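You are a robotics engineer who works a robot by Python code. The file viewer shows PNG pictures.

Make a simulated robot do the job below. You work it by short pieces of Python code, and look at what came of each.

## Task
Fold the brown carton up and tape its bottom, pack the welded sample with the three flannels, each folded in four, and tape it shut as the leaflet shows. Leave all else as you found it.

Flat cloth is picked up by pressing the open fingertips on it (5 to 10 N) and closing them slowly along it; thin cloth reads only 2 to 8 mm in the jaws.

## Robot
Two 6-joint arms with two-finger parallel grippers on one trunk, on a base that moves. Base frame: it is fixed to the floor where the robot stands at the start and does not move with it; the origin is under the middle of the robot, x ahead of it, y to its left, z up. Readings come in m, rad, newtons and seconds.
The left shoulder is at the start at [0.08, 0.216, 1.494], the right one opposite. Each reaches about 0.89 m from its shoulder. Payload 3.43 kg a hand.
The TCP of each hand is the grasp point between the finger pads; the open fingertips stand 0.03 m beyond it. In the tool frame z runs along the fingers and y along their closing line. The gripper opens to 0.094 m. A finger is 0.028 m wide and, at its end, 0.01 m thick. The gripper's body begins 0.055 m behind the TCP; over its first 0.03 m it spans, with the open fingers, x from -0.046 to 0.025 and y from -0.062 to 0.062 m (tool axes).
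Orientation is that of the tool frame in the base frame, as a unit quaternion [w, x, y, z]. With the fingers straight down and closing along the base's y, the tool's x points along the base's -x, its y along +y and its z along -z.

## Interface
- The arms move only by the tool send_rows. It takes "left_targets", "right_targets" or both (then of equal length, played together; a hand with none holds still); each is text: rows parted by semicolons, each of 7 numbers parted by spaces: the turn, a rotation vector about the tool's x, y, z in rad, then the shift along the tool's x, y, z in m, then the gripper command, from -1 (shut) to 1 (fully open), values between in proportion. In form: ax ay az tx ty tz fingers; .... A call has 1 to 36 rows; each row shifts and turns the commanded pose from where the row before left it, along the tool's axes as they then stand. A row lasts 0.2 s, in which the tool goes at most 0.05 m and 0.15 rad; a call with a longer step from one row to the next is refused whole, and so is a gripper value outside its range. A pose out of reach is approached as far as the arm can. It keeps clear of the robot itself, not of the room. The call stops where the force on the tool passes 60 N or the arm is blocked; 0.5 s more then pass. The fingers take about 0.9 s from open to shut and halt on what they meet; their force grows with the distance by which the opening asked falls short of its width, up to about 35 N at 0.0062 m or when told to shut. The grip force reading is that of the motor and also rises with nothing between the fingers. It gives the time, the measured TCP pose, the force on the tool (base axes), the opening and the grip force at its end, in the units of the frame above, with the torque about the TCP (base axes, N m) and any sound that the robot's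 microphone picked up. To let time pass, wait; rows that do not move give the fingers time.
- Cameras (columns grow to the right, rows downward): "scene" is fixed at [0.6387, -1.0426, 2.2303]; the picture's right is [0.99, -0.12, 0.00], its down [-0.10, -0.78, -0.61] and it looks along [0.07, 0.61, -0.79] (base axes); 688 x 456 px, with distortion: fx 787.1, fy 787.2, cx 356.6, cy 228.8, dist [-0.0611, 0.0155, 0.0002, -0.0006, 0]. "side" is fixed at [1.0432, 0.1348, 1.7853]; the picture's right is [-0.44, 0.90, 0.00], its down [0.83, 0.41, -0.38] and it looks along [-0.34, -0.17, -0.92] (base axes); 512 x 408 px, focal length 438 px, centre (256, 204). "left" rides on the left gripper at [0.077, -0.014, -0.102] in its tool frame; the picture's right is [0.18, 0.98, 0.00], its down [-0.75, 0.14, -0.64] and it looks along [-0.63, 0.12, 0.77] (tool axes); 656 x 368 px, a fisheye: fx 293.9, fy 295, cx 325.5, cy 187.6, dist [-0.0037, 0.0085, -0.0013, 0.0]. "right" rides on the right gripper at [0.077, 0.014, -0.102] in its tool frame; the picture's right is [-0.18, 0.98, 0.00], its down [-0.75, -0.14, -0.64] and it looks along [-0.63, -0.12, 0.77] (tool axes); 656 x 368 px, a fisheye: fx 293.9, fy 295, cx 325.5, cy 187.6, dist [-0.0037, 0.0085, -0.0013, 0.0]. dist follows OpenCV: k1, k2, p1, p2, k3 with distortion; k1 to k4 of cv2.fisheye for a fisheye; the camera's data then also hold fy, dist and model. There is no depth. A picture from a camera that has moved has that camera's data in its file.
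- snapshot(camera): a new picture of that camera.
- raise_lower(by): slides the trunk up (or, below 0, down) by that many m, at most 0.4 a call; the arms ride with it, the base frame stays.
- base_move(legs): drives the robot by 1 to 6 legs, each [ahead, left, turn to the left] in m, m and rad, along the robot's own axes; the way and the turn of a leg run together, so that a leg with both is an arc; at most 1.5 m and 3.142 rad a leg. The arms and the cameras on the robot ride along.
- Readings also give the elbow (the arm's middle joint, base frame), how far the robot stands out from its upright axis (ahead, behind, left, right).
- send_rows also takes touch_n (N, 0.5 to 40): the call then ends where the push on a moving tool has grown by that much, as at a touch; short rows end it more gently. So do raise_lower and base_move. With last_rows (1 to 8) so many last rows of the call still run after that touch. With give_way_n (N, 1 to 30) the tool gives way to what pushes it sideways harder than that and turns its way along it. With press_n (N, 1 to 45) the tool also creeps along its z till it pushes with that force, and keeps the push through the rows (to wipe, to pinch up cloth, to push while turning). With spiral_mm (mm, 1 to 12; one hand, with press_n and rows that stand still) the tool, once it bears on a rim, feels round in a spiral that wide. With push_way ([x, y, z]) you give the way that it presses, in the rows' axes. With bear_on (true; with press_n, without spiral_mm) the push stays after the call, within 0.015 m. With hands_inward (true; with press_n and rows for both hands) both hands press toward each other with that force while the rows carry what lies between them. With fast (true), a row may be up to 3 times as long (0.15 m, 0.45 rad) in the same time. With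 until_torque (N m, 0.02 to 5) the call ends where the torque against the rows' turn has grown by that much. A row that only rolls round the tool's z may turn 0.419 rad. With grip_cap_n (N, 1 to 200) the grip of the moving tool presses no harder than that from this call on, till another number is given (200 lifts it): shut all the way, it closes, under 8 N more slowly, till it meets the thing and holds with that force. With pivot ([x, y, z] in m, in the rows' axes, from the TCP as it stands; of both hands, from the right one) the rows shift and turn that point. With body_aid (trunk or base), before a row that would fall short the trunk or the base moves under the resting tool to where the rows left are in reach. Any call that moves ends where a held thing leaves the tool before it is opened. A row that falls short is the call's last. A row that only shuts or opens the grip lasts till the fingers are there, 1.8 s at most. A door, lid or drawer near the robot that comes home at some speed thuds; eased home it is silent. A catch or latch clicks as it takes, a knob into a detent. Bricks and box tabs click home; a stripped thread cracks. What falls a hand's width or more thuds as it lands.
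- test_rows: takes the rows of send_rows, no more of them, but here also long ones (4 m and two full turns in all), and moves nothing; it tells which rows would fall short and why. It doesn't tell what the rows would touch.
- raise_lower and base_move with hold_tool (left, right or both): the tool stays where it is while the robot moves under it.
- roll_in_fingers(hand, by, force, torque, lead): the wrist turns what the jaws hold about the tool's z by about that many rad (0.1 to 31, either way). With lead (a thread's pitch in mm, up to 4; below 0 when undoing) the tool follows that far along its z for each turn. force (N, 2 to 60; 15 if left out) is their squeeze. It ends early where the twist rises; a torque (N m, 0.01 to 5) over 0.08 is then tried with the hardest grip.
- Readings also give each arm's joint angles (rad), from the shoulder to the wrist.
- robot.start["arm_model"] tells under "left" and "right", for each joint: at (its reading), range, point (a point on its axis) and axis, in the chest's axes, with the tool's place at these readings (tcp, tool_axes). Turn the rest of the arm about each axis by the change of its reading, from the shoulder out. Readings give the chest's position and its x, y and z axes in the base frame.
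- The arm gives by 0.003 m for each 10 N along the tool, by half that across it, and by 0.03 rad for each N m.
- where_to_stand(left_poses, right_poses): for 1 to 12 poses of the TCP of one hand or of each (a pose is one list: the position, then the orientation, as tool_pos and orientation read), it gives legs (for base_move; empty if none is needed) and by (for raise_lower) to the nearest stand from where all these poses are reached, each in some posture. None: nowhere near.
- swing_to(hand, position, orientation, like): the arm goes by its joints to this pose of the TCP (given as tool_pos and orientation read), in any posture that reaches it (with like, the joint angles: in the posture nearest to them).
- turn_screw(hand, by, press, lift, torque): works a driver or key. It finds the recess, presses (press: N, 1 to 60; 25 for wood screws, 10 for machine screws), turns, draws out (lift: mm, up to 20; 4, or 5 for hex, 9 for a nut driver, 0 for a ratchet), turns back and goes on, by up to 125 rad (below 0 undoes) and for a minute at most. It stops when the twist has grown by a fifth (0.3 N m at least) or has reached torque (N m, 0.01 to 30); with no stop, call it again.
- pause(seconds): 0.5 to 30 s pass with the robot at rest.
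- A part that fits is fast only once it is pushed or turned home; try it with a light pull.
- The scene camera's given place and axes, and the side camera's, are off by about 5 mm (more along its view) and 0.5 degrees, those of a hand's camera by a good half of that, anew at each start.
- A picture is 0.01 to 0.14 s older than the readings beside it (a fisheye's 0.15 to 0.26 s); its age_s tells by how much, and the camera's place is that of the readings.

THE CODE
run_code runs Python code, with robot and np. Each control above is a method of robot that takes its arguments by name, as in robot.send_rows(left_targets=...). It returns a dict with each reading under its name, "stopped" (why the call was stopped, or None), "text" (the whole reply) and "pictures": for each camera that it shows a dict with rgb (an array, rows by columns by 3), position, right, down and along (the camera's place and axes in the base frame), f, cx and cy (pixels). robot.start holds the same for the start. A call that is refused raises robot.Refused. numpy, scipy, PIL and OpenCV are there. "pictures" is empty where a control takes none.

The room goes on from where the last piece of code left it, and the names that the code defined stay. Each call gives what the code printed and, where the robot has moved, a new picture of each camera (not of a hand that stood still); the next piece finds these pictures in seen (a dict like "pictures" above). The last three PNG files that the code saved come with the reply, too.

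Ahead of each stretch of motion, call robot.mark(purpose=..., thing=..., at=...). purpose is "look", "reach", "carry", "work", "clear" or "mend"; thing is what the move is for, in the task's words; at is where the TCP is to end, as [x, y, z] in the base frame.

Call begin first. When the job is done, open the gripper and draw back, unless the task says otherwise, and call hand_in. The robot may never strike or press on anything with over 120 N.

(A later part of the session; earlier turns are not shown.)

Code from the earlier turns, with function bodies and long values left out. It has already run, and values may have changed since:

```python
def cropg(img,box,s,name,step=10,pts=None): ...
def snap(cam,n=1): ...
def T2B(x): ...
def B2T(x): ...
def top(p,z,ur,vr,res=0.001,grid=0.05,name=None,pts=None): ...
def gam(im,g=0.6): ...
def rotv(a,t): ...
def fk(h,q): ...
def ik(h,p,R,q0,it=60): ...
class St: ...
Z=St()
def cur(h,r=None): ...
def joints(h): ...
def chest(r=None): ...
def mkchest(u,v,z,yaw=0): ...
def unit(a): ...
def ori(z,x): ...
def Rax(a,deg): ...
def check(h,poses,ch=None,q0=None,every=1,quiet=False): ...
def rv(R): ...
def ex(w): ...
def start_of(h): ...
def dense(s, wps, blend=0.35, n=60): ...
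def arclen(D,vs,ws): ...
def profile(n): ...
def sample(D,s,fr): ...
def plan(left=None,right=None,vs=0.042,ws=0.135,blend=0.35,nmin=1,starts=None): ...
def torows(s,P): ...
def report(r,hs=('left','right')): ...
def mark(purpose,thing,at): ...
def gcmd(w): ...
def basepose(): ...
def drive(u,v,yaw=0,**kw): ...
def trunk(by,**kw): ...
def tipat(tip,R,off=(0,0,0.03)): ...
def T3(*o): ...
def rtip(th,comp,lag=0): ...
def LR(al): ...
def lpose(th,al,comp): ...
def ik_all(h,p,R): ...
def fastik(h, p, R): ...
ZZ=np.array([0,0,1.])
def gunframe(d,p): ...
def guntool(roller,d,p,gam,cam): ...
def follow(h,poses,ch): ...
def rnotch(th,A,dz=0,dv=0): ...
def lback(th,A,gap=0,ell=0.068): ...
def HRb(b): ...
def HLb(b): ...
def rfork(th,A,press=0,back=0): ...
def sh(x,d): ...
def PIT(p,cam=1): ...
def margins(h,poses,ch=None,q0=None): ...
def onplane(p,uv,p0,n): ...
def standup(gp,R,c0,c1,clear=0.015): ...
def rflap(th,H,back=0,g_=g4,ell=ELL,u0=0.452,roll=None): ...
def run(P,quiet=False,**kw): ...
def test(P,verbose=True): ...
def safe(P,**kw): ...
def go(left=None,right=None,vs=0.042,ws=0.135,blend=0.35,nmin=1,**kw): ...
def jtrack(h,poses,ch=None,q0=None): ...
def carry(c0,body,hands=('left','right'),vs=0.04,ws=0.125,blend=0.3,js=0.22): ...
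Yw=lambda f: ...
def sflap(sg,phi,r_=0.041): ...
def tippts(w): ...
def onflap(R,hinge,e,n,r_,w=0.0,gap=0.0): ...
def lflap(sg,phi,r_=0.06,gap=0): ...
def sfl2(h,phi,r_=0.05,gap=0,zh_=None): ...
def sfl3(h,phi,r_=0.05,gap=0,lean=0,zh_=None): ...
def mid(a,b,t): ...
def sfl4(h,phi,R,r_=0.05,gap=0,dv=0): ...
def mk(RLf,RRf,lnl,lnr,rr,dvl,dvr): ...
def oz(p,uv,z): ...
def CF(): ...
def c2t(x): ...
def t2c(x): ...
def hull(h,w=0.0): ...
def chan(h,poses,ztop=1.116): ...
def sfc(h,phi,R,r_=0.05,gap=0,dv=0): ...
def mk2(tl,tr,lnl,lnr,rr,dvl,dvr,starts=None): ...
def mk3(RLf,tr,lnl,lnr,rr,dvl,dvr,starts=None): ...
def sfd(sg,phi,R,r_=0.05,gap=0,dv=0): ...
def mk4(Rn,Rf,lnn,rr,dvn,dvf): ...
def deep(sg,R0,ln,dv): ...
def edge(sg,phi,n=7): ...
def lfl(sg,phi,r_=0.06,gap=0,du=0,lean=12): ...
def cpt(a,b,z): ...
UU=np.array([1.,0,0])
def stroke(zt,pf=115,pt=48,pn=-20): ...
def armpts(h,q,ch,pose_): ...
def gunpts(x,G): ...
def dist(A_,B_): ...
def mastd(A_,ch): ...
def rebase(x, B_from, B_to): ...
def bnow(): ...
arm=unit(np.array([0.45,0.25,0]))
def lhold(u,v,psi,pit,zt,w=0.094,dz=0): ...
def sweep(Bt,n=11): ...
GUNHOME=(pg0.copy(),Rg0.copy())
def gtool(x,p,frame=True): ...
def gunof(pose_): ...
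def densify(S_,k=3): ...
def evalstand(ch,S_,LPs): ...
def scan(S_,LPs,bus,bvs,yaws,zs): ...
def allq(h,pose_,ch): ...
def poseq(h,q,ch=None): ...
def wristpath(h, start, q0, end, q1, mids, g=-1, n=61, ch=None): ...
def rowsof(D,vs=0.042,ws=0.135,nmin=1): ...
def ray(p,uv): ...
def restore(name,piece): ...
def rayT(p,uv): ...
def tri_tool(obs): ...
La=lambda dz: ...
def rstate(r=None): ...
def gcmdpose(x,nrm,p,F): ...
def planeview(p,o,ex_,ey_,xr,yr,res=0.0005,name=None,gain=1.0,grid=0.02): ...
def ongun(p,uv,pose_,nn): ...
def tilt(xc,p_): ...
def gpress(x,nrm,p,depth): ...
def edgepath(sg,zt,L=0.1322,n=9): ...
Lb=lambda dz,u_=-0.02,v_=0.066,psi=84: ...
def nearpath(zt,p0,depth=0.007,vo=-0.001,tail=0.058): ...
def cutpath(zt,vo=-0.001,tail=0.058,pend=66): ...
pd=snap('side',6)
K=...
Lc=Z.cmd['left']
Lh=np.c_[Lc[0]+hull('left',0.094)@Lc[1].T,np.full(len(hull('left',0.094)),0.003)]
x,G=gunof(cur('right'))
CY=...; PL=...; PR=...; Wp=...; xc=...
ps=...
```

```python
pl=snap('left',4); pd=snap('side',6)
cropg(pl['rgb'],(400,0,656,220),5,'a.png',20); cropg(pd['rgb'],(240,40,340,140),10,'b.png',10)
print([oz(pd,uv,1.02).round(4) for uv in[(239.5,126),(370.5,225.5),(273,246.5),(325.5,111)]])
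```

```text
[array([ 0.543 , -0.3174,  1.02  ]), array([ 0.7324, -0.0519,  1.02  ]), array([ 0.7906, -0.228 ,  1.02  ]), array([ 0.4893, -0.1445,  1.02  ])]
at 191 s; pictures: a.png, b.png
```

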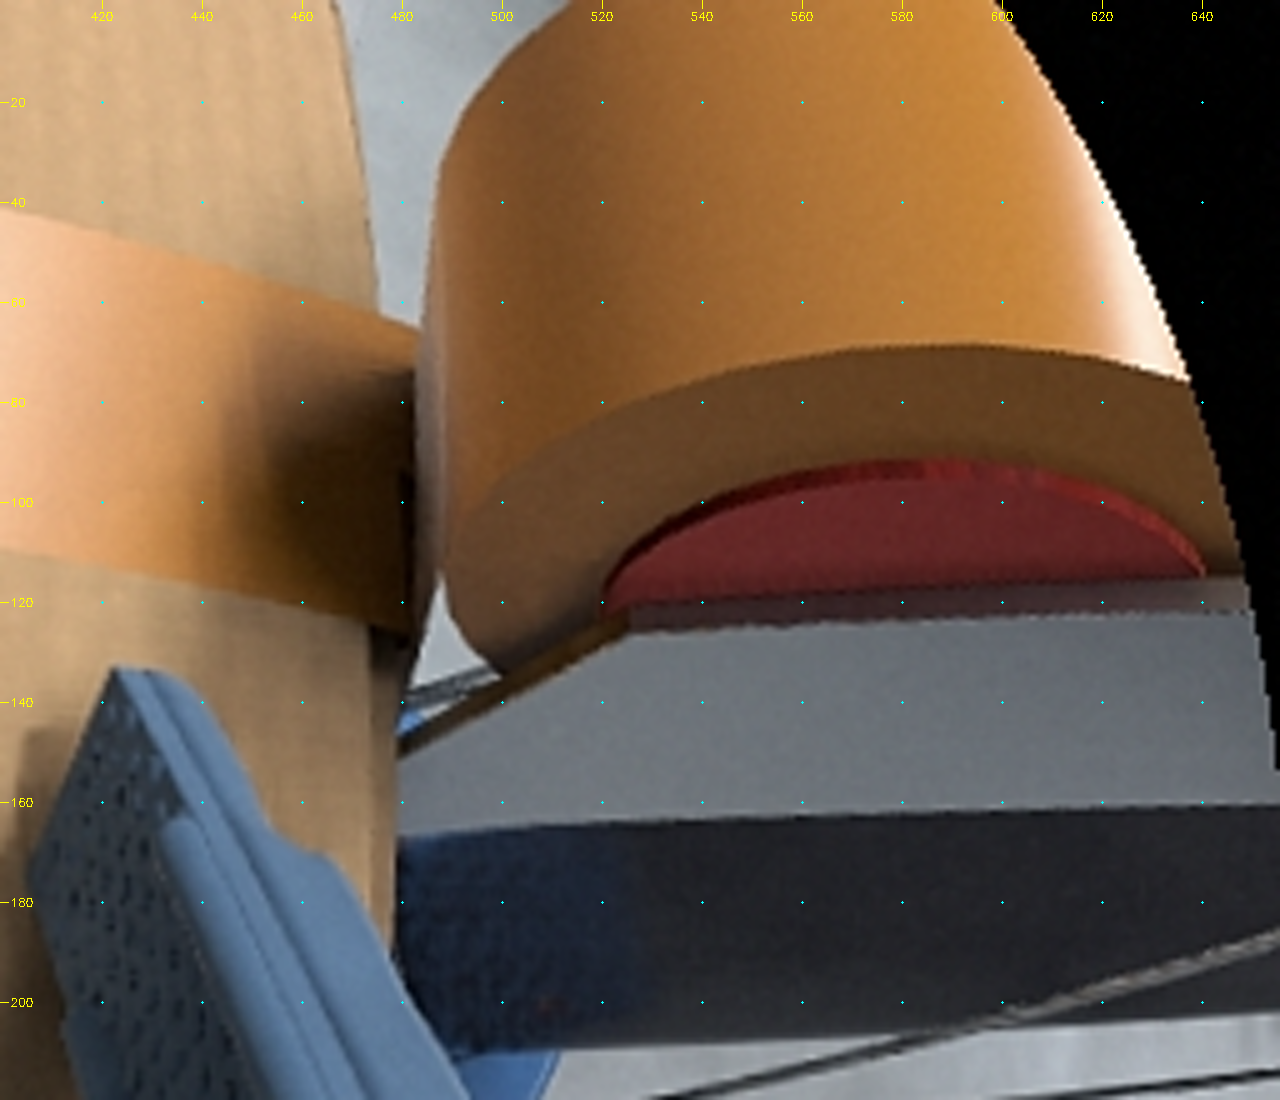

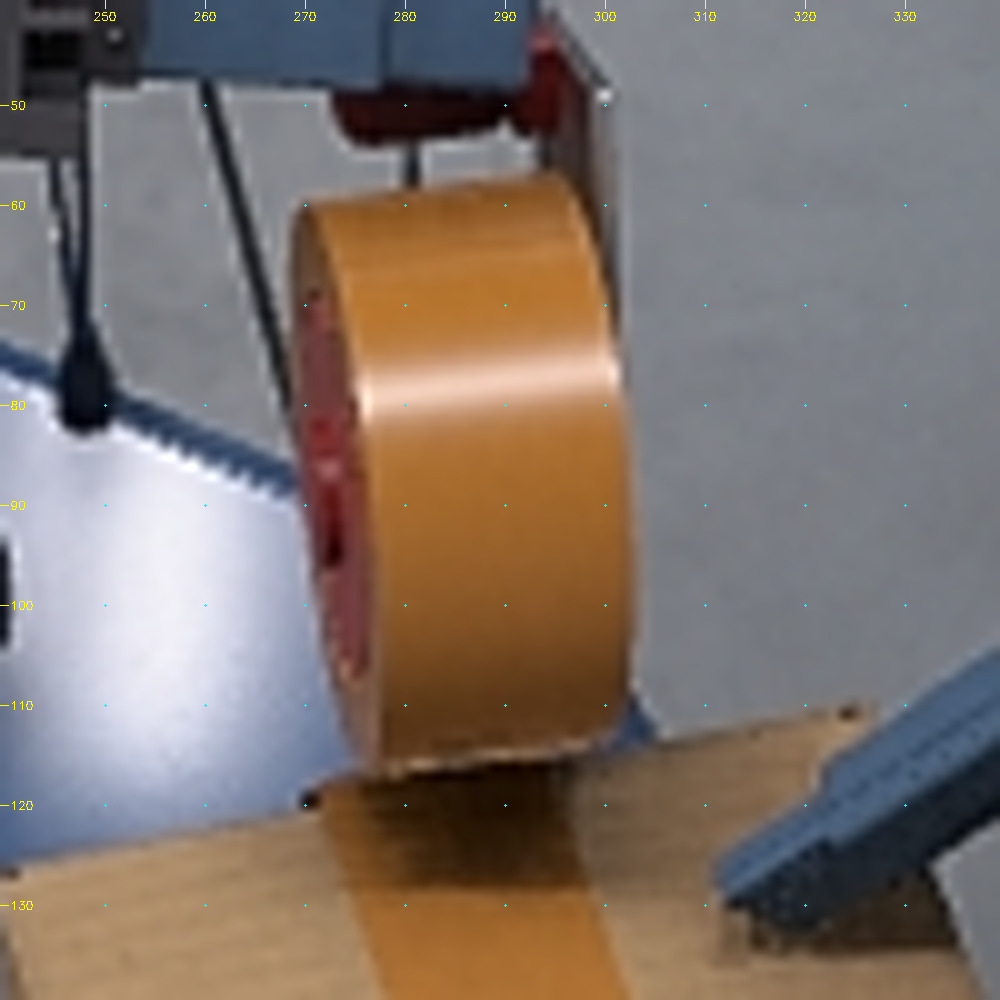

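```python
x,G=gunof(cur('right')); Z.cmd.pop('right',None); CYs=CY; best=None
for cy in(18.3,17,16):
    for dv in(0,0.004):
        CY=cy; xc=t2c((x,np.eye(3)))[0]
        Wp=[gtool(xc+[0.0075,dv,0],72)]; CY=CYs
        PR=plan(right=Wp,vs=0.006,ws=0.03)['right']; print(cy,dv,len(PR),margins('right',PR),test({'right':PR},False))
```

```text
18.3 0 5 mar [1.56 0.78 0.29 1.07 0.5  1.55]  min|q6| 1.41 maxdq 0.03 Dmax 0.371 end [ 0.31 -0.29  2.22 -1.76  1.51  1.45] True
18.3 0.004 4 mar [1.58 0.78 0.29 1.07 0.51 1.55]  min|q6| 1.41 maxdq 0.03 Dmax 0.371 end [ 0.29 -0.29  2.22 -1.77  1.49  1.45] True
17 0 4 mar [1.57 0.78 0.29 1.07 0.53 1.55]  min|q6| 1.41 maxdq 0.03 Dmax 0.368 end [ 0.3  -0.3   2.23 -1.77  1.48  1.45] True
17 0.004 4 mar [1.59 0.78 0.29 1.07 0.54 1.55]  min|q6| 1.40 maxdq 0.03 Dmax 0.368 end [ 0.28 -0.3   2.23 -1.78  1.46  1.46] True
16 0 4 mar [1.58 0.78 0.29 1.07 0.55 1.55]  min|q6| 1.40 maxdq 0.02 Dmax 0.365 end [ 0.29 -0.31  2.24 -1.78  1.46  1.46] True
16 0.004 4 mar [1.59 0.78 0.29 1.07 0.57 1.54]  min|q6| 1.40 maxdq 0.03 Dmax 0.366 end [ 0.27 -0.31  2.24 -1.79  1.44  1.46] True
at 191 s; pictures: scene, side
```

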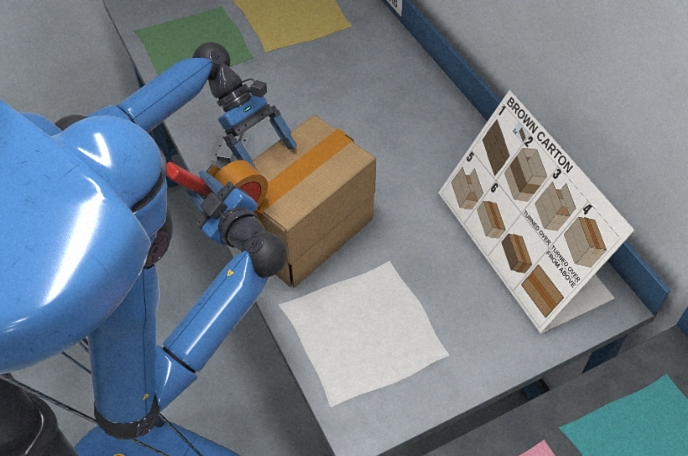

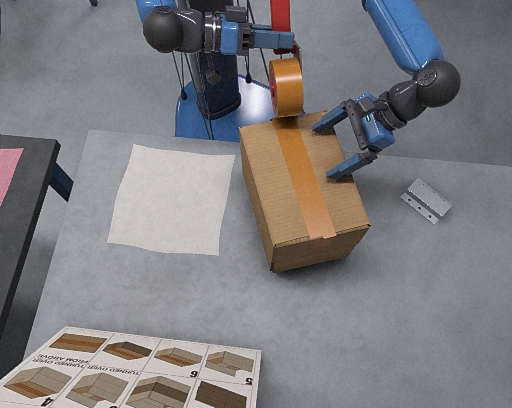

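```python
CY=18.3; xc=t2c((x,np.eye(3)))[0]; Wp=[gtool(xc+[0.005,0,0],71.5)]; CY=CYs
PR=plan(right=Wp,vs=0.006,ws=0.03)['right']
Lc=Z.cmd['left']; PL=plan(left=[(Lc[0]+[0,0,-0.0045],Lc[1],1)],vs=0.0025)['left']
P={'left':PL+[PL[-1]]*len(PR),'right':[start_of('right')]*len(PL)+PR}
mark('work','tape on the carton bottom',Wp[-1][0])
r=safe(P); rstate()
```

```text
t=192.9 stopped=None
 l p=[ 0.5863 -0.1278  1.0541] F=[-1.7 -0.5 16. ] T=[-0.24  0.31  0.4 ] gap=0.0938 fg=0.0 q=[-0.3   0.74  0.88  0.8  -1.65  1.57] dev=[-1.7  0.5 13.1] 0.017
 r p=[ 0.4328 -0.2604  1.1522] F=[-10.2  -1.8   3.7] T=[-0.44  1.08 -0.01] gap=0.0262 fg=35.3 q=[ 0.3  -0.3   2.24 -1.76  1.51  1.45] dev=[-3.1 -1.3  1.8] 0.008
 left joints allow a turn about the tool's z of: [4.538, -1.396] | right joints allow a turn about the tool's z of: [1.571, -4.363] | stops so far: 2, the hardest at 78 N
 roller [-0.1503  0.0058  0.9654] pitch 71.9 Fc [-10.2   1.4   3.7] Tc [-0.1   1.16 -0.01] | left Fc [-1.7  0.1 16. ]
at 193 s; pictures: scene, right, side
```

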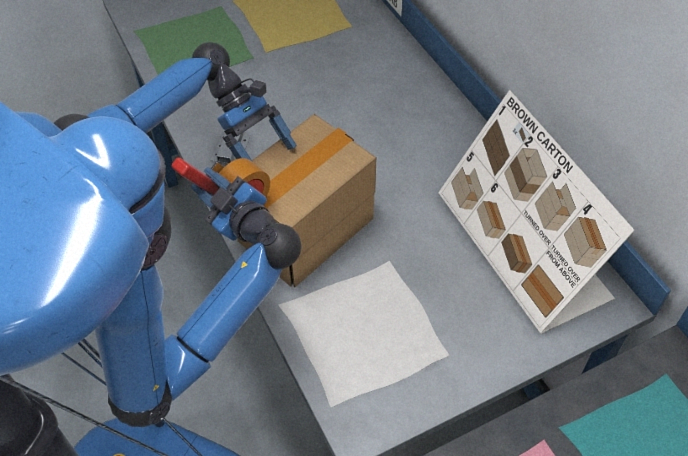

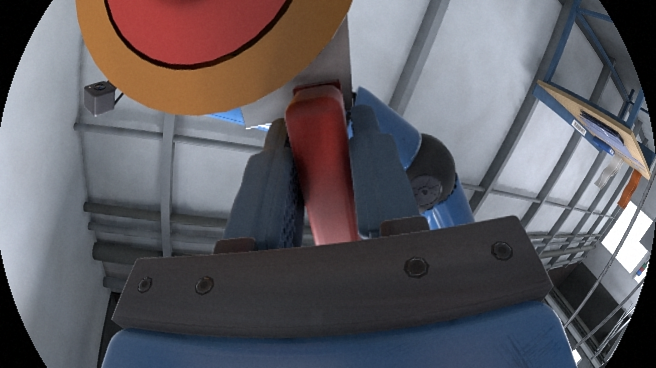

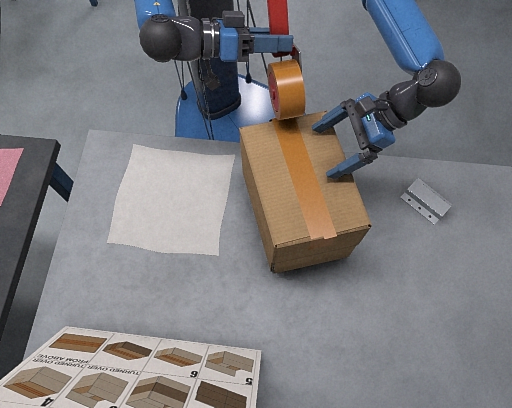

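```python
CY=18.0; x,G=gunof(cur('right')); xc=t2c((x,np.eye(3)))[0]; print(xc)
Wp=[gtool([xc[0]+0.003,xc[1],0.975],68.5),gtool([xc[0]+0.0095,xc[1],0.985],66)]
PR=plan(right=Wp,vs=0.008,ws=0.04)['right']
mark('work','tape on the carton bottom',Wp[-1][0])
r=safe({'right':PR}); rstate()
```

```text
[-0.1503  0.0071  0.9654]
t=194.0 stopped=None
 r p=[ 0.424  -0.2641  1.1635] F=[-2.6  0.4 -4.4] T=[-0.11  1.1   0.32] gap=0.0262 fg=34.8 q=[ 0.3  -0.34  2.3  -1.77  1.5   1.38] dev=[-0.1 -0.3 -0.6] 0.010
 right joints allow a turn about the tool's z of: [1.571, -4.363] | heard: snap | stops so far: 2, the hardest at 78 N
 roller [-0.1423  0.0056  0.9838] pitch 66.4 Fc [-2.3  1.2 -4.4] Tc [0.24 1.07 0.32] | left Fc [-0.9  0.  16.8]
at 194 s; pictures: scene, right, side
```

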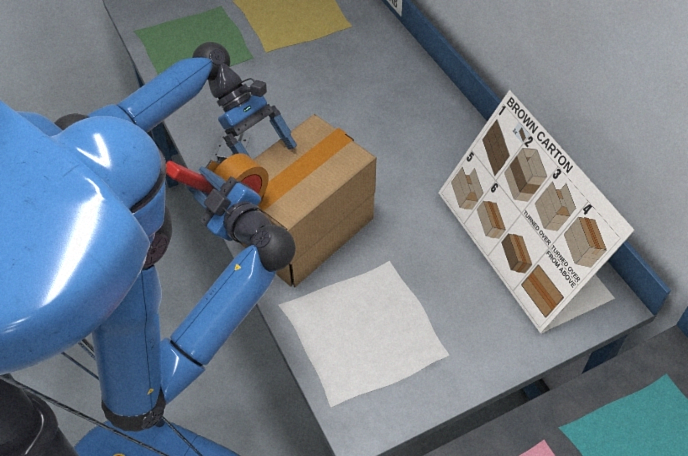

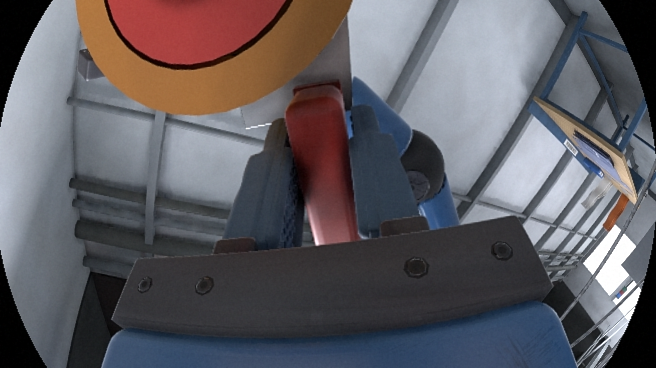

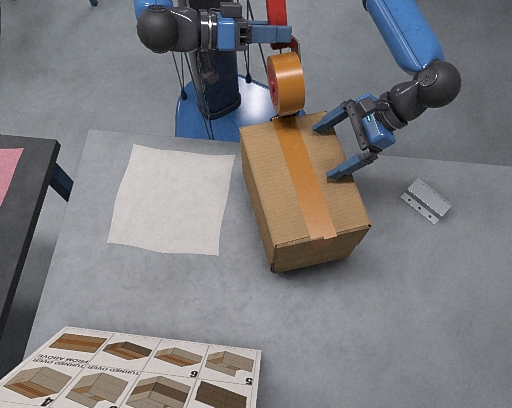

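```python
pd=snap('side',4)
K=np.array([oz(pd,uv,1.019) for uv in[(239.7,126.5),(325.8,111.3),(371,226),(273.5,247)]]); print(K.round(4))
CC=K.mean(0)[:2]; d=K[2]+K[3]-K[0]-K[1]; CY=np.degrees(np.arctan2(d[1],d[0])); Q=CF()[0]; print(CC,CY)
def sq(sg,c,yaw,rot,gap,w=0.06,half=0.0925):
    # hand on side sg (+1 left) of the carton, axis through c; rot=0: camera down, 180: camera up
    Qy=Rax('z',yaw); R=Qy@Rax('v',rot)@ori([0,-sg,0],[0,0,-1.]); return (np.array(c)+Qy@[0,sg*(half+0.03+gap),0],R,gcmd(w))
cA=np.r_[CC,0.8198+0.121]; cB=np.array([0.645,-0.19,0.8198+0.082])
def flip(t):
    up=np.sin(np.pi*np.clip(t,0,1))**0.7; c=cA+(cB-cA)*t+[0,0,0.085*up]; return c,CY*(1-t),180*t
print(sq(1,*flip(0.5),0)[1].round(2))
out=[]
for bu in(0.06,0.10,0.14,0.18):
  for bv in(-0.32,-0.28,-0.24):
    for yw in(4,9,14):
      for z in(1.22,1.28,1.34):
        ch=mkchest(bu,bv,z,np.radians(yw)); ms=[]
        for h,sg in(('left',1),('right',-1)):
            seq=[sq(sg,*flip(0),0.03)]+[sq(sg,*flip(t),0) for t in np.linspace(0,1,9)]+[sq(sg,*flip(1),0.03)]
            ms.append(follow(h,[x[:2] for x in seq],ch))
        out.append((min(ms[0][0],ms[1][0]),bu,bv,yw,z,ms))
out.sort(key=lambda o:-o[0])
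for o in out[:6]: print(np.round(o[:5],3))
print(out[0][5][0][1][[0,5,-1]].round(2),out[0][5][1][1][[0,5,-1]].round(2))
```

```text
[[ 0.5435 -0.317   1.019 ]
 [ 0.4893 -0.1438  1.019 ]
 [ 0.7329 -0.0507  1.019 ]
 [ 0.7911 -0.227   1.019 ]]
[ 0.6392 -0.1846] 20.441984585011113
[[-0.98  0.    0.18]
 [-0.18  0.   -0.98]
 [-0.   -1.    0.  ]]
[ 0.026  0.06  -0.28   4.     1.22 ]
[ 0.014  0.06  -0.28   9.     1.22 ]
[ 0.013  0.14  -0.28   9.     1.34 ]
[ 0.012  0.1   -0.28   9.     1.22 ]
[ 0.011  0.1   -0.28   9.     1.28 ]
[ 0.003  0.1   -0.28   4.     1.28 ]
[[ 0.42  0.26  1.62  1.61 -1.7  -1.26]
 [ 0.33  0.46  1.53  1.66 -1.77  0.43]
 [ 0.34  0.67  0.84  1.54 -1.98  1.5 ]] [[ 0.12  0.86  0.6   1.52 -1.97 -1.69]
 [ 0.11  0.59  1.3   1.64 -1.77  0.33]
 [ 0.19  0.4   1.29  1.58 -1.69  1.69]]
at 194 s; pictures: none, as the robot has not moved
```

```python
YB=10
def flip(t):
    up=np.sin(np.pi*np.clip(t,0,1))**0.7; c=cA+(cB-cA)*t+[0,0,0.085*up]; return c,CY+(YB-CY)*t,180*t
out=[]
for bu in(0.06,0.10,0.14,0.18):
  for bv in(-0.38,-0.35,-0.32,-0.29):
    for yw in(10,15,20):
      for z in(1.22,1.28,1.34,1.38):
        ch=mkchest(bu,bv,z,np.radians(yw)); ms=[]
        for h,sg in(('left',1),('right',-1)):
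            seq=[sq(sg,*flip(0),0.025)]+[sq(sg,*flip(t),0) for t in np.linspace(0,1,9)]+[sq(sg,*flip(1),0.02)]
            ms.append(follow(h,[x[:2] for x in seq],ch))
        out.append((min(ms[0][0],ms[1][0]),bu,bv,yw,z,ms))
out.sort(key=lambda o:-o[0])
for o in out[:8]: print(np.round(o[:5],3))
B0=bnow(); B1=np.array([0.218,-0.021,45.1])
HOV=(GUNHOME[0]+[0.01,0.005,0.235],rotv(np.cross(ZZ,arm),-np.radians(6))@GUNHOME[1],-1); END=rebase(HOV,B1,B0); q1=[q for q in allq('right',END,chest())[0] if q[4]<0][0]; print(END[0],q1)
Z.cmd={}
x,G=gunof(cur('right')); OUT=(cur('right')[0]-Q[:,0]*0.022+[0,-0.004,0.02],cur('right')[1],-1); q0=jtrack('right',[OUT])[0]
cart=np.array([np.r_[cpt(a,b,z),0] for a in np.linspace(-.133,.133,15) for b in np.linspace(-.093,.093,9) for z in(1.022,0.98,0.94)])
D,Qs=wristpath('right',OUT,q0,END,q1,[np.array([0.56,-0.33,1.25]),np.array([0.75,-0.38,1.20])])
for d,q in list(zip(D,Qs))[::4]:
    x,G=gunof(d); gp=gunpts(x,G); A_=armpts('right',q,chest(),d)
    print(d[0].round(3),q.round(2),'low %.3f umax %.2f gun-carton %.3f arm-carton %.3f mast %.3f'%((gp[:,2]-gp[:,3]).min(),(gp[:,0]+gp[:,3]).max(),dist(gp,cart),dist(A_,cart),mastd(A_[5:],chest())))
```

```text
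[ 0.115  0.06  -0.35  15.     1.22 ]
[ 0.107  0.14  -0.32  10.     1.38 ]
[ 0.101  0.06  -0.35  20.     1.22 ]
[ 0.1   0.1  -0.35 20.    1.28]
[ 0.098  0.1   -0.35  20.     1.22 ]
[ 0.092  0.06  -0.35  10.     1.22 ]
[ 0.09  0.1  -0.32 10.    1.22]
[ 0.087  0.1   -0.32  10.     1.28 ]
[ 0.7806 -0.3639  1.094 ] [ 0.4071  0.5651  1.4963  0.1978 -1.9206  1.844 ]
[ 0.403 -0.276  1.184] [ 0.32 -0.39  2.4  -1.76  1.52  1.43] low 0.976 umax 0.53 gun-carton 0.013 arm-carton 0.123 mast 0.025
[ 0.431 -0.286  1.202] [ 0.38 -0.47  2.39 -1.63  1.29  1.45] low 0.991 umax 0.56 gun-carton -0.001 arm-carton 0.125 mast 0.013
[ 0.459 -0.296  1.219] [ 0.38 -0.52  2.36 -1.5   1.06  1.48] low 1.012 umax 0.58 gun-carton -0.005 arm-carton 0.123 mast 0.013
[ 0.49  -0.307  1.234] [ 0.34 -0.53  2.34 -1.37  0.83  1.51] low 1.036 umax 0.61 gun-carton 0.015 arm-carton 0.119 mast 0.019
[ 0.523 -0.318  1.245] [ 0.29 -0.51  2.32 -1.24  0.6   1.54] low 1.061 umax 0.63 gun-carton 0.039 arm-carton 0.114 mast 0.026
[ 0.56 -0.33  1.25] [ 0.24 -0.47  2.3  -1.11  0.37  1.57] low 1.084 umax 0.66 gun-carton 0.063 arm-carton 0.110 mast 0.033
[ 0.601 -0.342  1.249] [ 0.2  -0.4   2.27 -0.98  0.14  1.59] low 1.105 umax 0.69 gun-carton 0.084 arm-carton 0.109 mast 0.037
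[ 0.644 -0.355  1.243] [ 0.18 -0.32  2.24 -0.85 -0.09  1.62] low 1.111 umax 0.72 gun-carton 0.092 arm-carton 0.114 mast 0.042
[ 0.685 -0.366  1.232] [ 0.18 -0.22  2.21 -0.72 -0.31  1.65] low 1.103 umax 0.75 gun-carton 0.087 arm-carton 0.126 mast 0.051
[ 0.721 -0.374  1.217] [ 0.2  -0.12  2.17 -0.59 -0.54  1.68] low 1.094 umax 0.78 gun-carton 0.081 arm-carton 0.139 mast 0.066
[ 0.75 -0.38  1.2 ] [ 0.23 -0.02  2.14 -0.46 -0.77  1.7 ] low 1.084 umax 0.81 gun-carton 0.073 arm-carton 0.153 mast 0.088
[ 0.769 -0.382  1.181] [ 0.26  0.08  2.09 -0.32 -1.    1.73] low 1.075 umax 0.82 gun-carton 0.063 arm-carton 0.163 mast 0.109
[ 0.779 -0.38   1.16 ] [ 0.3   0.17  2.04 -0.19 -1.23  1.76] low 1.064 umax 0.83 gun-carton 0.052 arm-carton 0.161 mast 0.128
[ 0.783 -0.376  1.139] [ 0.34  0.27  1.95 -0.06 -1.46  1.79] low 1.054 umax 0.84 gun-carton 0.040 arm-carton 0.159 mast 0.150
[ 0.783 -0.37   1.117] [ 0.38  0.39  1.79  0.07 -1.69  1.82] low 1.046 umax 0.84 gun-carton 0.030 arm-carton 0.159 mast 0.177
[ 0.781 -0.364  1.094] [ 0.41  0.56  1.5   0.2  -1.92  1.84] low 1.039 umax 0.83 gun-carton 0.025 arm-carton 0.159 mast 0.214
at 194 s; pictures: none, as the robot has not moved
```

```python
ST=np.array([0.14,-0.32,10.])
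HOV=(GUNHOME[0]+[0.015,0.008,0.262],rotv(np.cross(ZZ,arm),-np.radians(10))@GUNHOME[1],-1); END=rebase(HOV,B1,B0); q1=[q for q in allq('right',END,chest())[0] if q[4]<0][0]; print(q1)
p0,R0=cur('right')
O1=(p0-Q[:,0]*0.016+[0,0.003,0.012],R0,-1); O2=(p0-Q[:,0]*0.008+[0,0.006,0.09],R0,-1); O3=(p0+Q[:,0]*0.05+[0,-0.01,0.115],R0,-1); q0=jtrack('right',[O3])[0]
D,Qs=wristpath('right',O3,q0,END,q1,[np.array([0.65,-0.30,1.285]),np.array([0.79,-0.36,1.22])])
D=dense(start_of('right'),[O1,O2,O3],0.45)[:-1]+D; rows=rowsof(D); print(len(rows))
for d,q in list(zip(rows,jtrack('right',rows)))[::2]:
    x,G=gunof(d); gp=gunpts(x,G); A_=armpts('right',q,chest(),d)
    print(d[0].round(3),q.round(2),'gun-carton %.3f arm-carton %.3f mast %.3f'%(dist(gp[[0,1,2,3,4,5,8,9,10,11]],cart),dist(A_,cart),mastd(A_[5:],chest())), t2c((x,np.eye(3)))[0].round(3))
Lq=rebase(sh(sq(1,*flip(0),0.07),[0,0,0.09]),ST,B0); pl0,Rl0=cur('left'); print(Lq[0])
Rm=Rl0@ex(np.array([0,0,1.5])); print(margins('left',[(pl0,Rl0),(pl0,Rm)]))
Wl=[(pl0+[-0.005,0.02,0.04],Rl0,1),(np.array([0.45,-0.03,1.10]),mid(Rl0,Lq[1]@ex(np.array([0,0,-2.0])),0.6)@ex(np.array([0,0,0.7])),0.6),(Lq[0]+[0.02,0,0.03],Lq[1]@ex(np.array([0,0,-0.8])),Lq[2]),Lq]
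PL=plan(left=Wl,nmin=len(rows))['left']; print(len(PL),margins('left',PL))
```

```text
[ 0.4087  0.5721  1.5668  0.208  -1.9281  1.849 ]
35
[ 0.413 -0.266  1.173] [ 0.3  -0.36  2.35 -1.77  1.49  1.41] gun-carton 0.035 arm-carton 0.106 mast 0.029 [-0.157  0.009  0.993]
[ 0.419 -0.261  1.244] [ 0.29 -0.24  2.5  -1.79  1.54  1.68] gun-carton 0.103 arm-carton 0.164 mast 0.044 [-0.15   0.011  1.064]
[ 0.478 -0.258  1.279] [ 0.36 -0.04  2.41 -1.73  1.56  1.81] gun-carton 0.136 arm-carton 0.181 mast 0.085 [-0.098  0.     1.098]
[ 0.508 -0.264  1.283] [ 0.4  -0.1   2.33 -1.62  1.36  1.81] gun-carton 0.135 arm-carton 0.159 mast 0.071 [-0.087  0.017  1.101]
[ 0.54  -0.271  1.286] [ 0.4  -0.13  2.25 -1.5   1.16  1.82] gun-carton 0.136 arm-carton 0.142 mast 0.062 [-0.07   0.033  1.113]
[ 0.574 -0.278  1.289] [ 0.38 -0.16  2.19 -1.38  0.93  1.82] gun-carton 0.140 arm-carton 0.130 mast 0.057 [-0.048  0.046  1.131]
[ 0.61  -0.288  1.289] [ 0.33 -0.16  2.13 -1.25  0.7   1.82] gun-carton 0.145 arm-carton 0.125 mast 0.057 [-0.02   0.052  1.154]
[ 0.647 -0.299  1.285] [ 0.28 -0.14  2.09 -1.11  0.45  1.82] gun-carton 0.143 arm-carton 0.127 mast 0.061 [0.013 0.05  1.177]
[ 0.684 -0.313  1.278] [ 0.24 -0.11  2.07 -0.97  0.2   1.82] gun-carton 0.137 arm-carton 0.133 mast 0.067 [0.049 0.038 1.198]
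[ 0.721 -0.327  1.266] [ 0.21 -0.07  2.05 -0.83 -0.06  1.83] gun-carton 0.127 arm-carton 0.143 mast 0.077 [0.086 0.019 1.214]
[ 0.753 -0.342  1.25 ] [ 0.21 -0.01  2.04 -0.68 -0.32  1.83] gun-carton 0.117 arm-carton 0.155 mast 0.090 [ 0.122 -0.004  1.224]
[ 0.779 -0.354  1.232] [ 0.22  0.06  2.03 -0.53 -0.59  1.83] gun-carton 0.107 arm-carton 0.165 mast 0.105 [ 0.153 -0.027  1.227]
[ 0.796 -0.363  1.211] [ 0.24  0.14  2.02 -0.38 -0.86  1.84] gun-carton 0.096 arm-carton 0.171 mast 0.119 [ 0.175 -0.046  1.222]
[ 0.802 -0.367  1.189] [ 0.28  0.22  2.   -0.23 -1.14  1.84] gun-carton 0.082 arm-carton 0.171 mast 0.137 [ 0.185 -0.055  1.208]
[ 0.801 -0.367  1.167] [ 0.32  0.31  1.95 -0.08 -1.4   1.84] gun-carton 0.069 arm-carton 0.172 mast 0.157 [ 0.187 -0.057  1.188]
[ 0.795 -0.365  1.146] [ 0.37  0.41  1.84  0.05 -1.64  1.85] gun-carton 0.058 arm-carton 0.173 mast 0.179 [ 0.181 -0.052  1.163]
[ 0.789 -0.363  1.129] [ 0.4   0.51  1.68  0.16 -1.84  1.85] gun-carton 0.052 arm-carton 0.175 mast 0.202 [ 0.17  -0.044  1.139]
[ 0.786 -0.362  1.121] [ 0.41  0.57  1.57  0.21 -1.93  1.85] gun-carton 0.050 arm-carton 0.177 mast 0.215 [ 0.164 -0.04   1.127]
[0.2946 0.0618 1.0308]
mar [1.57 1.43 0.85 2.06 0.36 1.44]  min|q6| 1.64 maxdq 1.50 Dmax 0.647 end [-0.29  0.74  0.88  0.8  -1.64  0.06]
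35 mar [1.32 1.34 0.87 1.32 0.07 1.26]  min|q6| 1.65 maxdq 0.12 Dmax 0.644 end [ 0.55  0.23  1.19  1.51 -1.93 -1.74]
at 194 s; pictures: none, as the robot has not moved
```

```python
def hullw(h,w,pad=0.003,width=None):
    H_=hull(h,(w[2]+1)/2*0.094 if width is None else width); return np.c_[w[0]+H_@w[1].T,np.full(len(H_),pad)]
print([round(float(dist(hullw('left',w),cart)),3) for w in PL]); print(min(hullw('left',w)[:,2].min() for w in PL))
P={'left':PL,'right':rows}
if test(P):
    mark('carry','tape gun',END[0])
    r=run(P)
    ps=snap('scene',6); cropg(np.clip(ps['rgb']*1.3,0,255).astype(np.uint8),(200,100,400,310),5,'b.png',20)
```

```text
[0.008, 0.027, 0.035, 0.033, 0.033, 0.036, 0.041, 0.045, 0.049, 0.054, 0.061, 0.068, 0.076, 0.083, 0.092, 0.102, 0.113, 0.124, 0.137, 0.151, 0.165, 0.179, 0.193, 0.206, 0.217, 0.225, 0.231, 0.235, 0.236, 0.237, 0.239, 0.24, 0.242, 0.243, 0.244]
0.9327999999999999
TEST: right hand would fall short: row 19, 20, 21 (row 19: the arm can't take that pose from this posture; short by 0.009 m and 0.052 rad; another posture of the arm reaches the last pose; with body_aid the robot looks for a place from which the rows are in reach)
at 194 s; pictures: scene, side
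```

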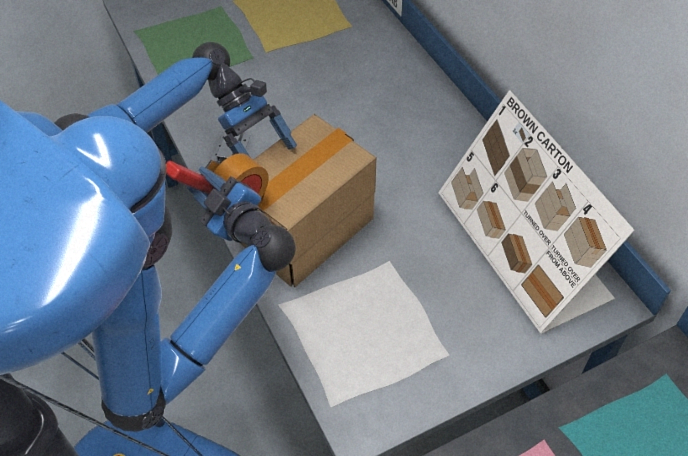

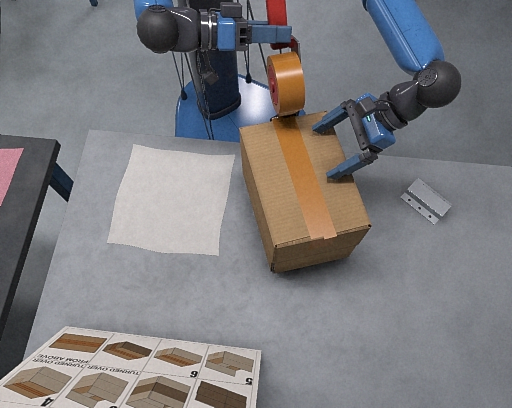

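```python
def bump(h,rows,ax,ay):
    qs=jtrack(h,rows); wgt=np.exp(-(qs[:,4]/0.6)**2)
    return [(p,R@ex(np.array([ax,ay,0])*w),g) for (p,R,g),w in zip(rows,wgt)]
def crossing(h,rows,roll,opts=((0,0),(0.01,0),(-0.01,0),(0,0.01),(0,-0.01),(0.02,0),(-0.02,0),(0,0.02),(0,-0.02),(0.035,0),(-0.035,0))):
    good=[]
    for ax,ay in opts:
        rr=bump(h,rows,ax,ay); e=rr[-1]; k=int(np.ceil((len(rr)+1)/36)); use=rr if k==1 else rr[::-1][::k][::-1]
        t=robot.test_rows(**{h+'_targets':torows(start_of(h),use+[(e[0],e[1]@ex(np.array([0,0,roll])),e[2])])})['text']
        print(ax,ay,t[:110]); 
        if 'every row' in t: good.append((ax,ay))
    return good
good=crossing('right',rows,-2.5)
```

```text
0 0 right hand would fall short: row 19, 20, 21, 22, 23, 24, 25, 26 (row 19: the arm can't take that pose from thi
0.01 0 right hand would fall short: row 19, 20, 21, 22, 23 (row 19: the arm can't take that pose from this posture; s
-0.01 0 right hand would fall short: row 19, 20, 21, 22, 23, 24, 25, 26, 27, 28, 29, 30, 31, 32, 33, 34, 35, 36 (row 1
0 0.01 every row is in reach
0 -0.01 right hand would fall short: row 19, 20, 21, 22, 23, 24, 25, 26, 27, 28, 29, 30, 31, 32, 33, 34, 35, 36 (row 1
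0.02 0 right hand would fall short: row 19 (row 19: the arm can't take that pose from this posture; short by 0.015 m 
-0.02 0 right hand would fall short: row 19, 20, 21, 22, 23, 24, 25, 26 (row 19: the arm can't take that pose from thi
0 0.02 every row is in reach
0 -0.02 right hand would fall short: row 19, 20, 21, 22, 23, 24, 25, 26, 27, 28, 29, 30, 31, 32, 33, 34, 35, 36 (row 1
0.035 0 every row is in reach
-0.035 0 right hand would fall short: row 19, 20, 21, 22, 23, 24, 25, 26, 27, 28, 29, 30, 31, 32, 33, 34, 35, 36 (row 1
at 194 s; pictures: scene, side
```

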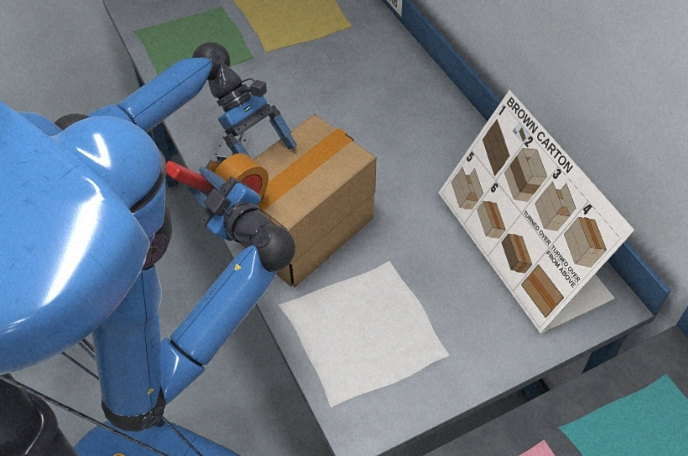

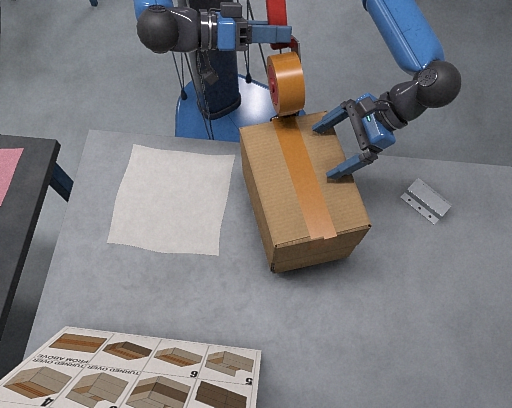

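```python
P={'left':PL,'right':bump('right',rows,0,0.017)}
mark('carry','tape gun',END[0])
r=safe(P)
ps=snap('scene',6); cropg(np.clip(ps['rgb']*1.3,0,255).astype(np.uint8),(200,100,400,310),5,'b.png',20)
```

```text
t=201.5 stopped=None
 l p=[0.295  0.0619 1.025 ] F=[-2.   1.2  0.3] T=[-0.14 -0.    0.14] gap=0.0598 fg=0.1 q=[ 0.55  0.22  1.19  1.5  -1.93 -1.75] dev=[ 0.4  0.1 -5.8] 0.012
 r p=[ 0.7884 -0.3616  1.1263] F=[-0.2  0.4 -2.2] T=[-0.58  0.02  0.09] gap=0.0262 fg=35.0 q=[ 0.41  0.56  1.6   0.2  -1.93  1.86] dev=[ 2.5 -0.1  5.3] 0.025
 left joints allow a turn about the tool's z of: [1.222, -4.712] | right joints allow a turn about the tool's z of: [1.047, -4.712] | stops so far: 2, the hardest at 78 N
at 201 s; pictures: scene, right, left, side, b.png
```

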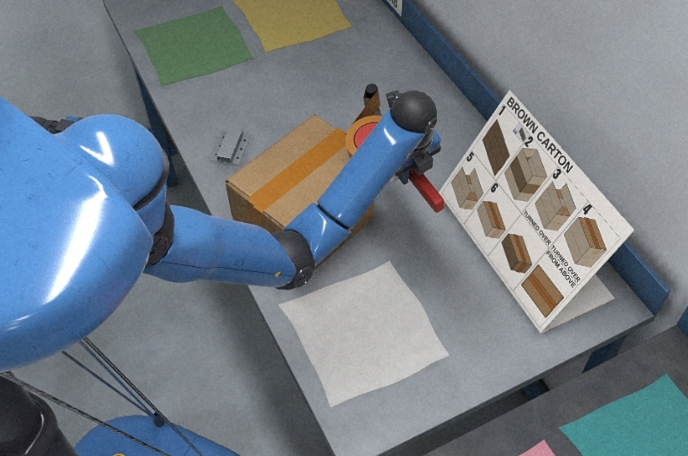

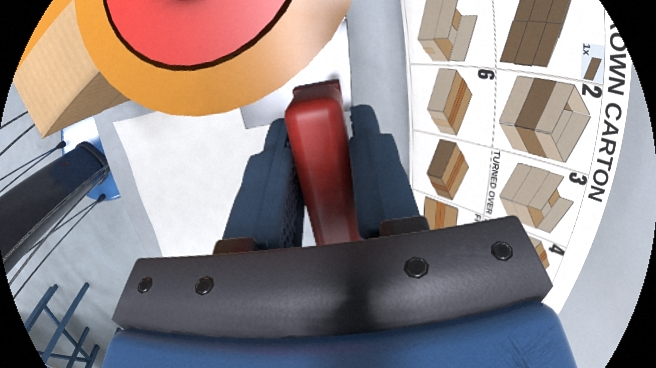

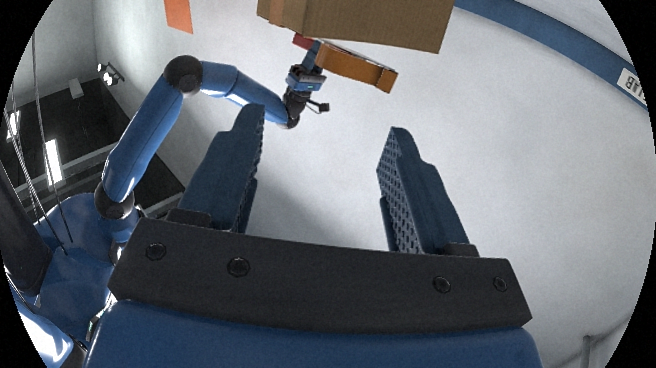

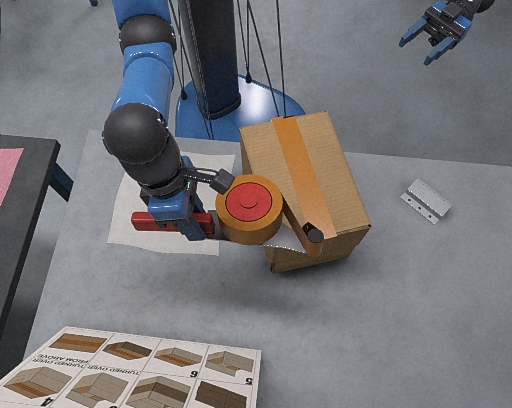

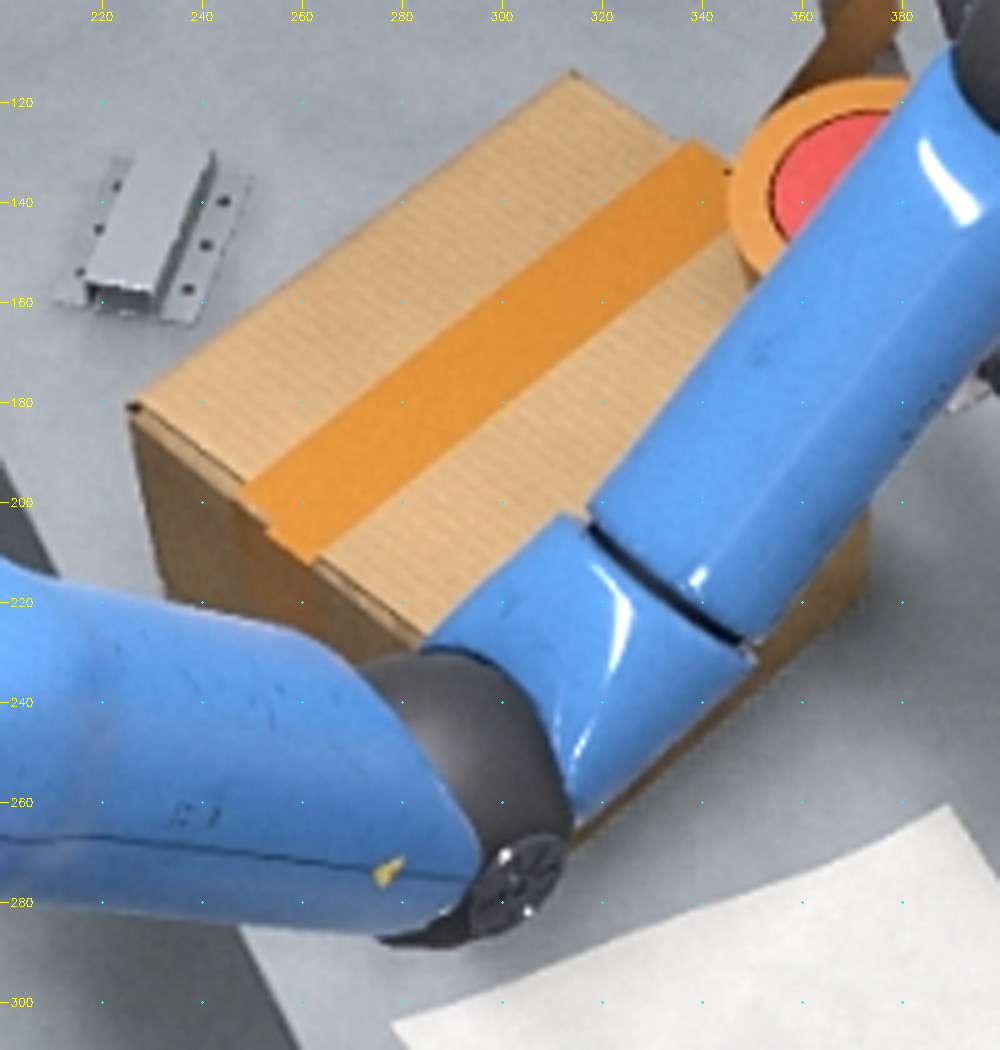

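```python
B0=bnow(); ok=True
for B in sweep(B1):
    ch=mkchest(B[0],B[1],1.461,np.radians(B[2])); pr_=rebase(cur('right'),B0,B); pl_=rebase(cur('left'),B0,B)
    x,G=gunof(pr_); gp=gunpts(x,G); A_=armpts('right',joints('right'),ch,pr_)
    d=(dist(gp,cart),dist(A_,cart)); ok&=min(d)>0.02; print(B.round(3),pr_[0].round(3),np.round(d,3),pl_[0].round(3))
if ok:
    mark('carry','tape gun',GUNHOME[0])
    r=drive(B1[0],B1[1]-0.002,np.radians(B1[2]))
    P=plan(right=[(GUNHOME[0]+[0,0,0.09],GUNHOME[1],-1),(GUNHOME[0]+[0,0,0.003],GUNHOME[1],-1)],vs=0.036); print(margins('right',P['right']))
    r=safe(P)
```

```text
[ 0.065 -0.419 38.064] [ 0.788 -0.362  1.126] [0.055 0.177] [0.295 0.062 1.025]
[ 0.083 -0.38  38.768] [ 0.805 -0.314  1.126] [0.052 0.143] [0.307 0.104 1.025]
[ 0.1   -0.341 39.471] [ 0.821 -0.266  1.126] [0.052 0.116] [0.318 0.145 1.025]
[ 0.116 -0.301 40.175] [ 0.837 -0.218  1.126] [0.053 0.099] [0.328 0.187 1.025]
[ 0.132 -0.262 40.878] [ 0.852 -0.169  1.126] [0.06  0.096] [0.338 0.229 1.025]
[ 0.148 -0.222 41.582] [ 0.866 -0.121  1.126] [0.075 0.095] [0.347 0.272 1.025]
[ 0.163 -0.182 42.286] [ 0.88  -0.072  1.126] [0.096 0.095] [0.356 0.314 1.025]
[ 0.177 -0.142 42.989] [ 0.893 -0.023  1.126] [0.127 0.095] [0.365 0.356 1.025]
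[ 0.191 -0.102 43.693] [0.905 0.026 1.126] [0.166 0.095] [0.373 0.399 1.025]
[ 0.205 -0.062 44.396] [0.917 0.075 1.126] [0.195 0.095] [0.38  0.441 1.025]
[ 0.218 -0.021 45.1  ] [0.929 0.124 1.126] [0.222 0.103] [0.387 0.484 1.025]
t=205.8 stopped=None
 l p=[0.3785 0.4847 1.0252] F=[-1.5  1.7 -1.2] T=[-0.37 -0.01  0.2 ] gap=0.0598 fg=0.1 q=[ 0.55  0.22  1.18  1.5  -1.93 -1.75]
 r p=[0.9257 0.1332 1.1266] F=[-0.7  0.7 -3.3] T=[-0.34 -0.11 -0.01] gap=0.0262 fg=34.6 q=[ 0.41  0.56  1.6   0.22 -1.92  1.86]
 stops so far: 2, the hardest at 78 N
base (array([ 0.217 , -0.0195]), np.float64(0.802511929627082)) [ 0.2172 -0.0232  1.4614]
mar [1.45 1.56 0.67 2.65 0.1  1.15]  min|q6| 1.27 maxdq 0.14 Dmax 0.664 end [ 0.42  0.6   0.7   0.18 -1.27  1.72]
t=208.3 stopped=None
 r p=[0.9147 0.1176 0.8617] F=[-1.6 -0.  -4.2] T=[-0.28 -0.27  0.01] gap=0.0262 fg=34.9 q=[ 0.42  0.6   0.71  0.18 -1.28  1.72] dev=[ 0.5 -0.1 -0.3] 0.006
 right joints allow a turn about the tool's z of: [1.222, -4.712] | stops so far: 2, the hardest at 78 N
at 208 s; pictures: scene, right, left, side
```

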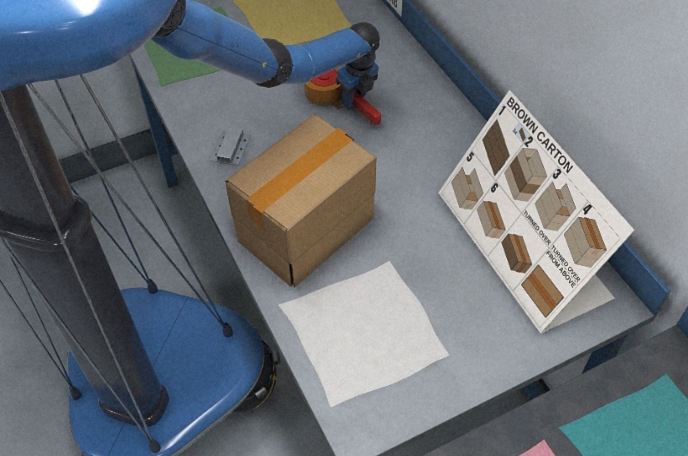

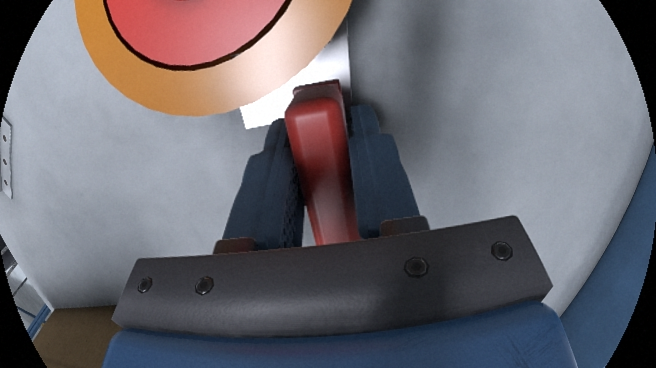

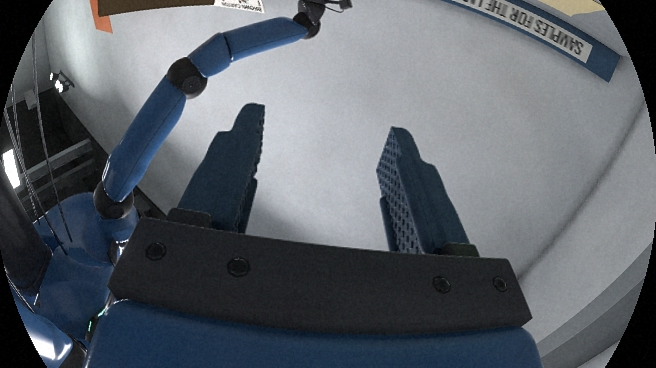

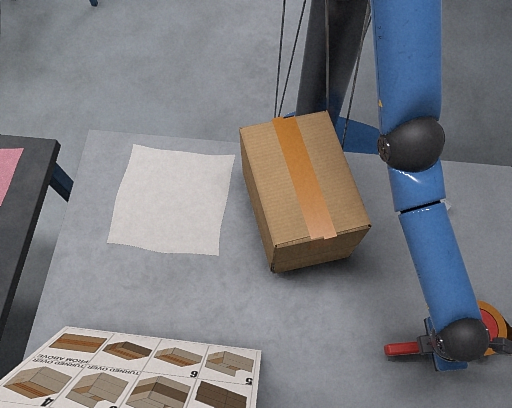

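```python
B0=bnow(); ph,Rh=GUNHOME
Pa=plan(right=[(ph+[0,0,0.0005],Rh,-1)])['right']+[(ph+[0,0,0.0005],Rh,gcmd(0.048))]
Rq=rebase(sh(sq(-1,*flip(0),0.07),[0,0,0.225]),ST,B0); print(Rq[0])
U1=(ph+[0,0,0.075],Rh,gcmd(0.05)); q0=jtrack('right',[U1])[0]; q1=[q for q in allq('right',Rq,chest())[0] if q[4]<0][0]; print(q0,q1)
D,Qs=wristpath('right',U1,q0,Rq,q1,[np.array([0.87,0.16,1.07]),np.array([0.79,0.22,1.14])],g=gcmd(0.06))
D=dense(Pa[-1],[U1],0)[:-1]+D; rows=rowsof(D,ws=0.142); print(len(rows),margins('right',rows))
gp=gunpts(*gunof(GUNHOME))
print([round(float(dist(hullw('right',w),gp)),3) for w in rows[:12]], min(dist(armpts('right',q,chest(),w),cart) for q,w in zip(jtrack('right',rows),rows)))
mark('clear','tape gun',Rq[0])
r=safe({'right':Pa+rows})
```

```text
[0.7021 0.2745 1.1658]
[ 0.4227  0.5232  1.0698  0.1729 -1.5603  1.7728] [ 0.2481  0.4928  1.2138  1.6324 -1.997  -1.4223]
31 mar [1.38 1.51 0.75 1.23 0.01 1.23]  min|q6| 1.33 maxdq 0.16 Dmax 0.656 end [ 0.25  0.49  1.21  1.63 -2.   -1.42]
[-0.005, 0.007, 0.031, 0.043, 0.055, 0.069, 0.082, 0.092, 0.103, 0.114, 0.124, 0.135] 0.0612032151078924
t=216.2 stopped=None
 r p=[0.7012 0.2751 1.1646] F=[-0.2  1.   0.5] T=[0.09 0.18 0.14] gap=0.0594 fg=0.1 q=[ 0.25  0.49  1.22  1.63 -1.99 -1.42] dev=[-0.9  0.7 -1.2] 0.006
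 right joints allow a turn about the tool's z of: [4.363, -1.571] | stops so far: 2, the hardest at 78 N
at 216 s; pictures: scene, right, side
```

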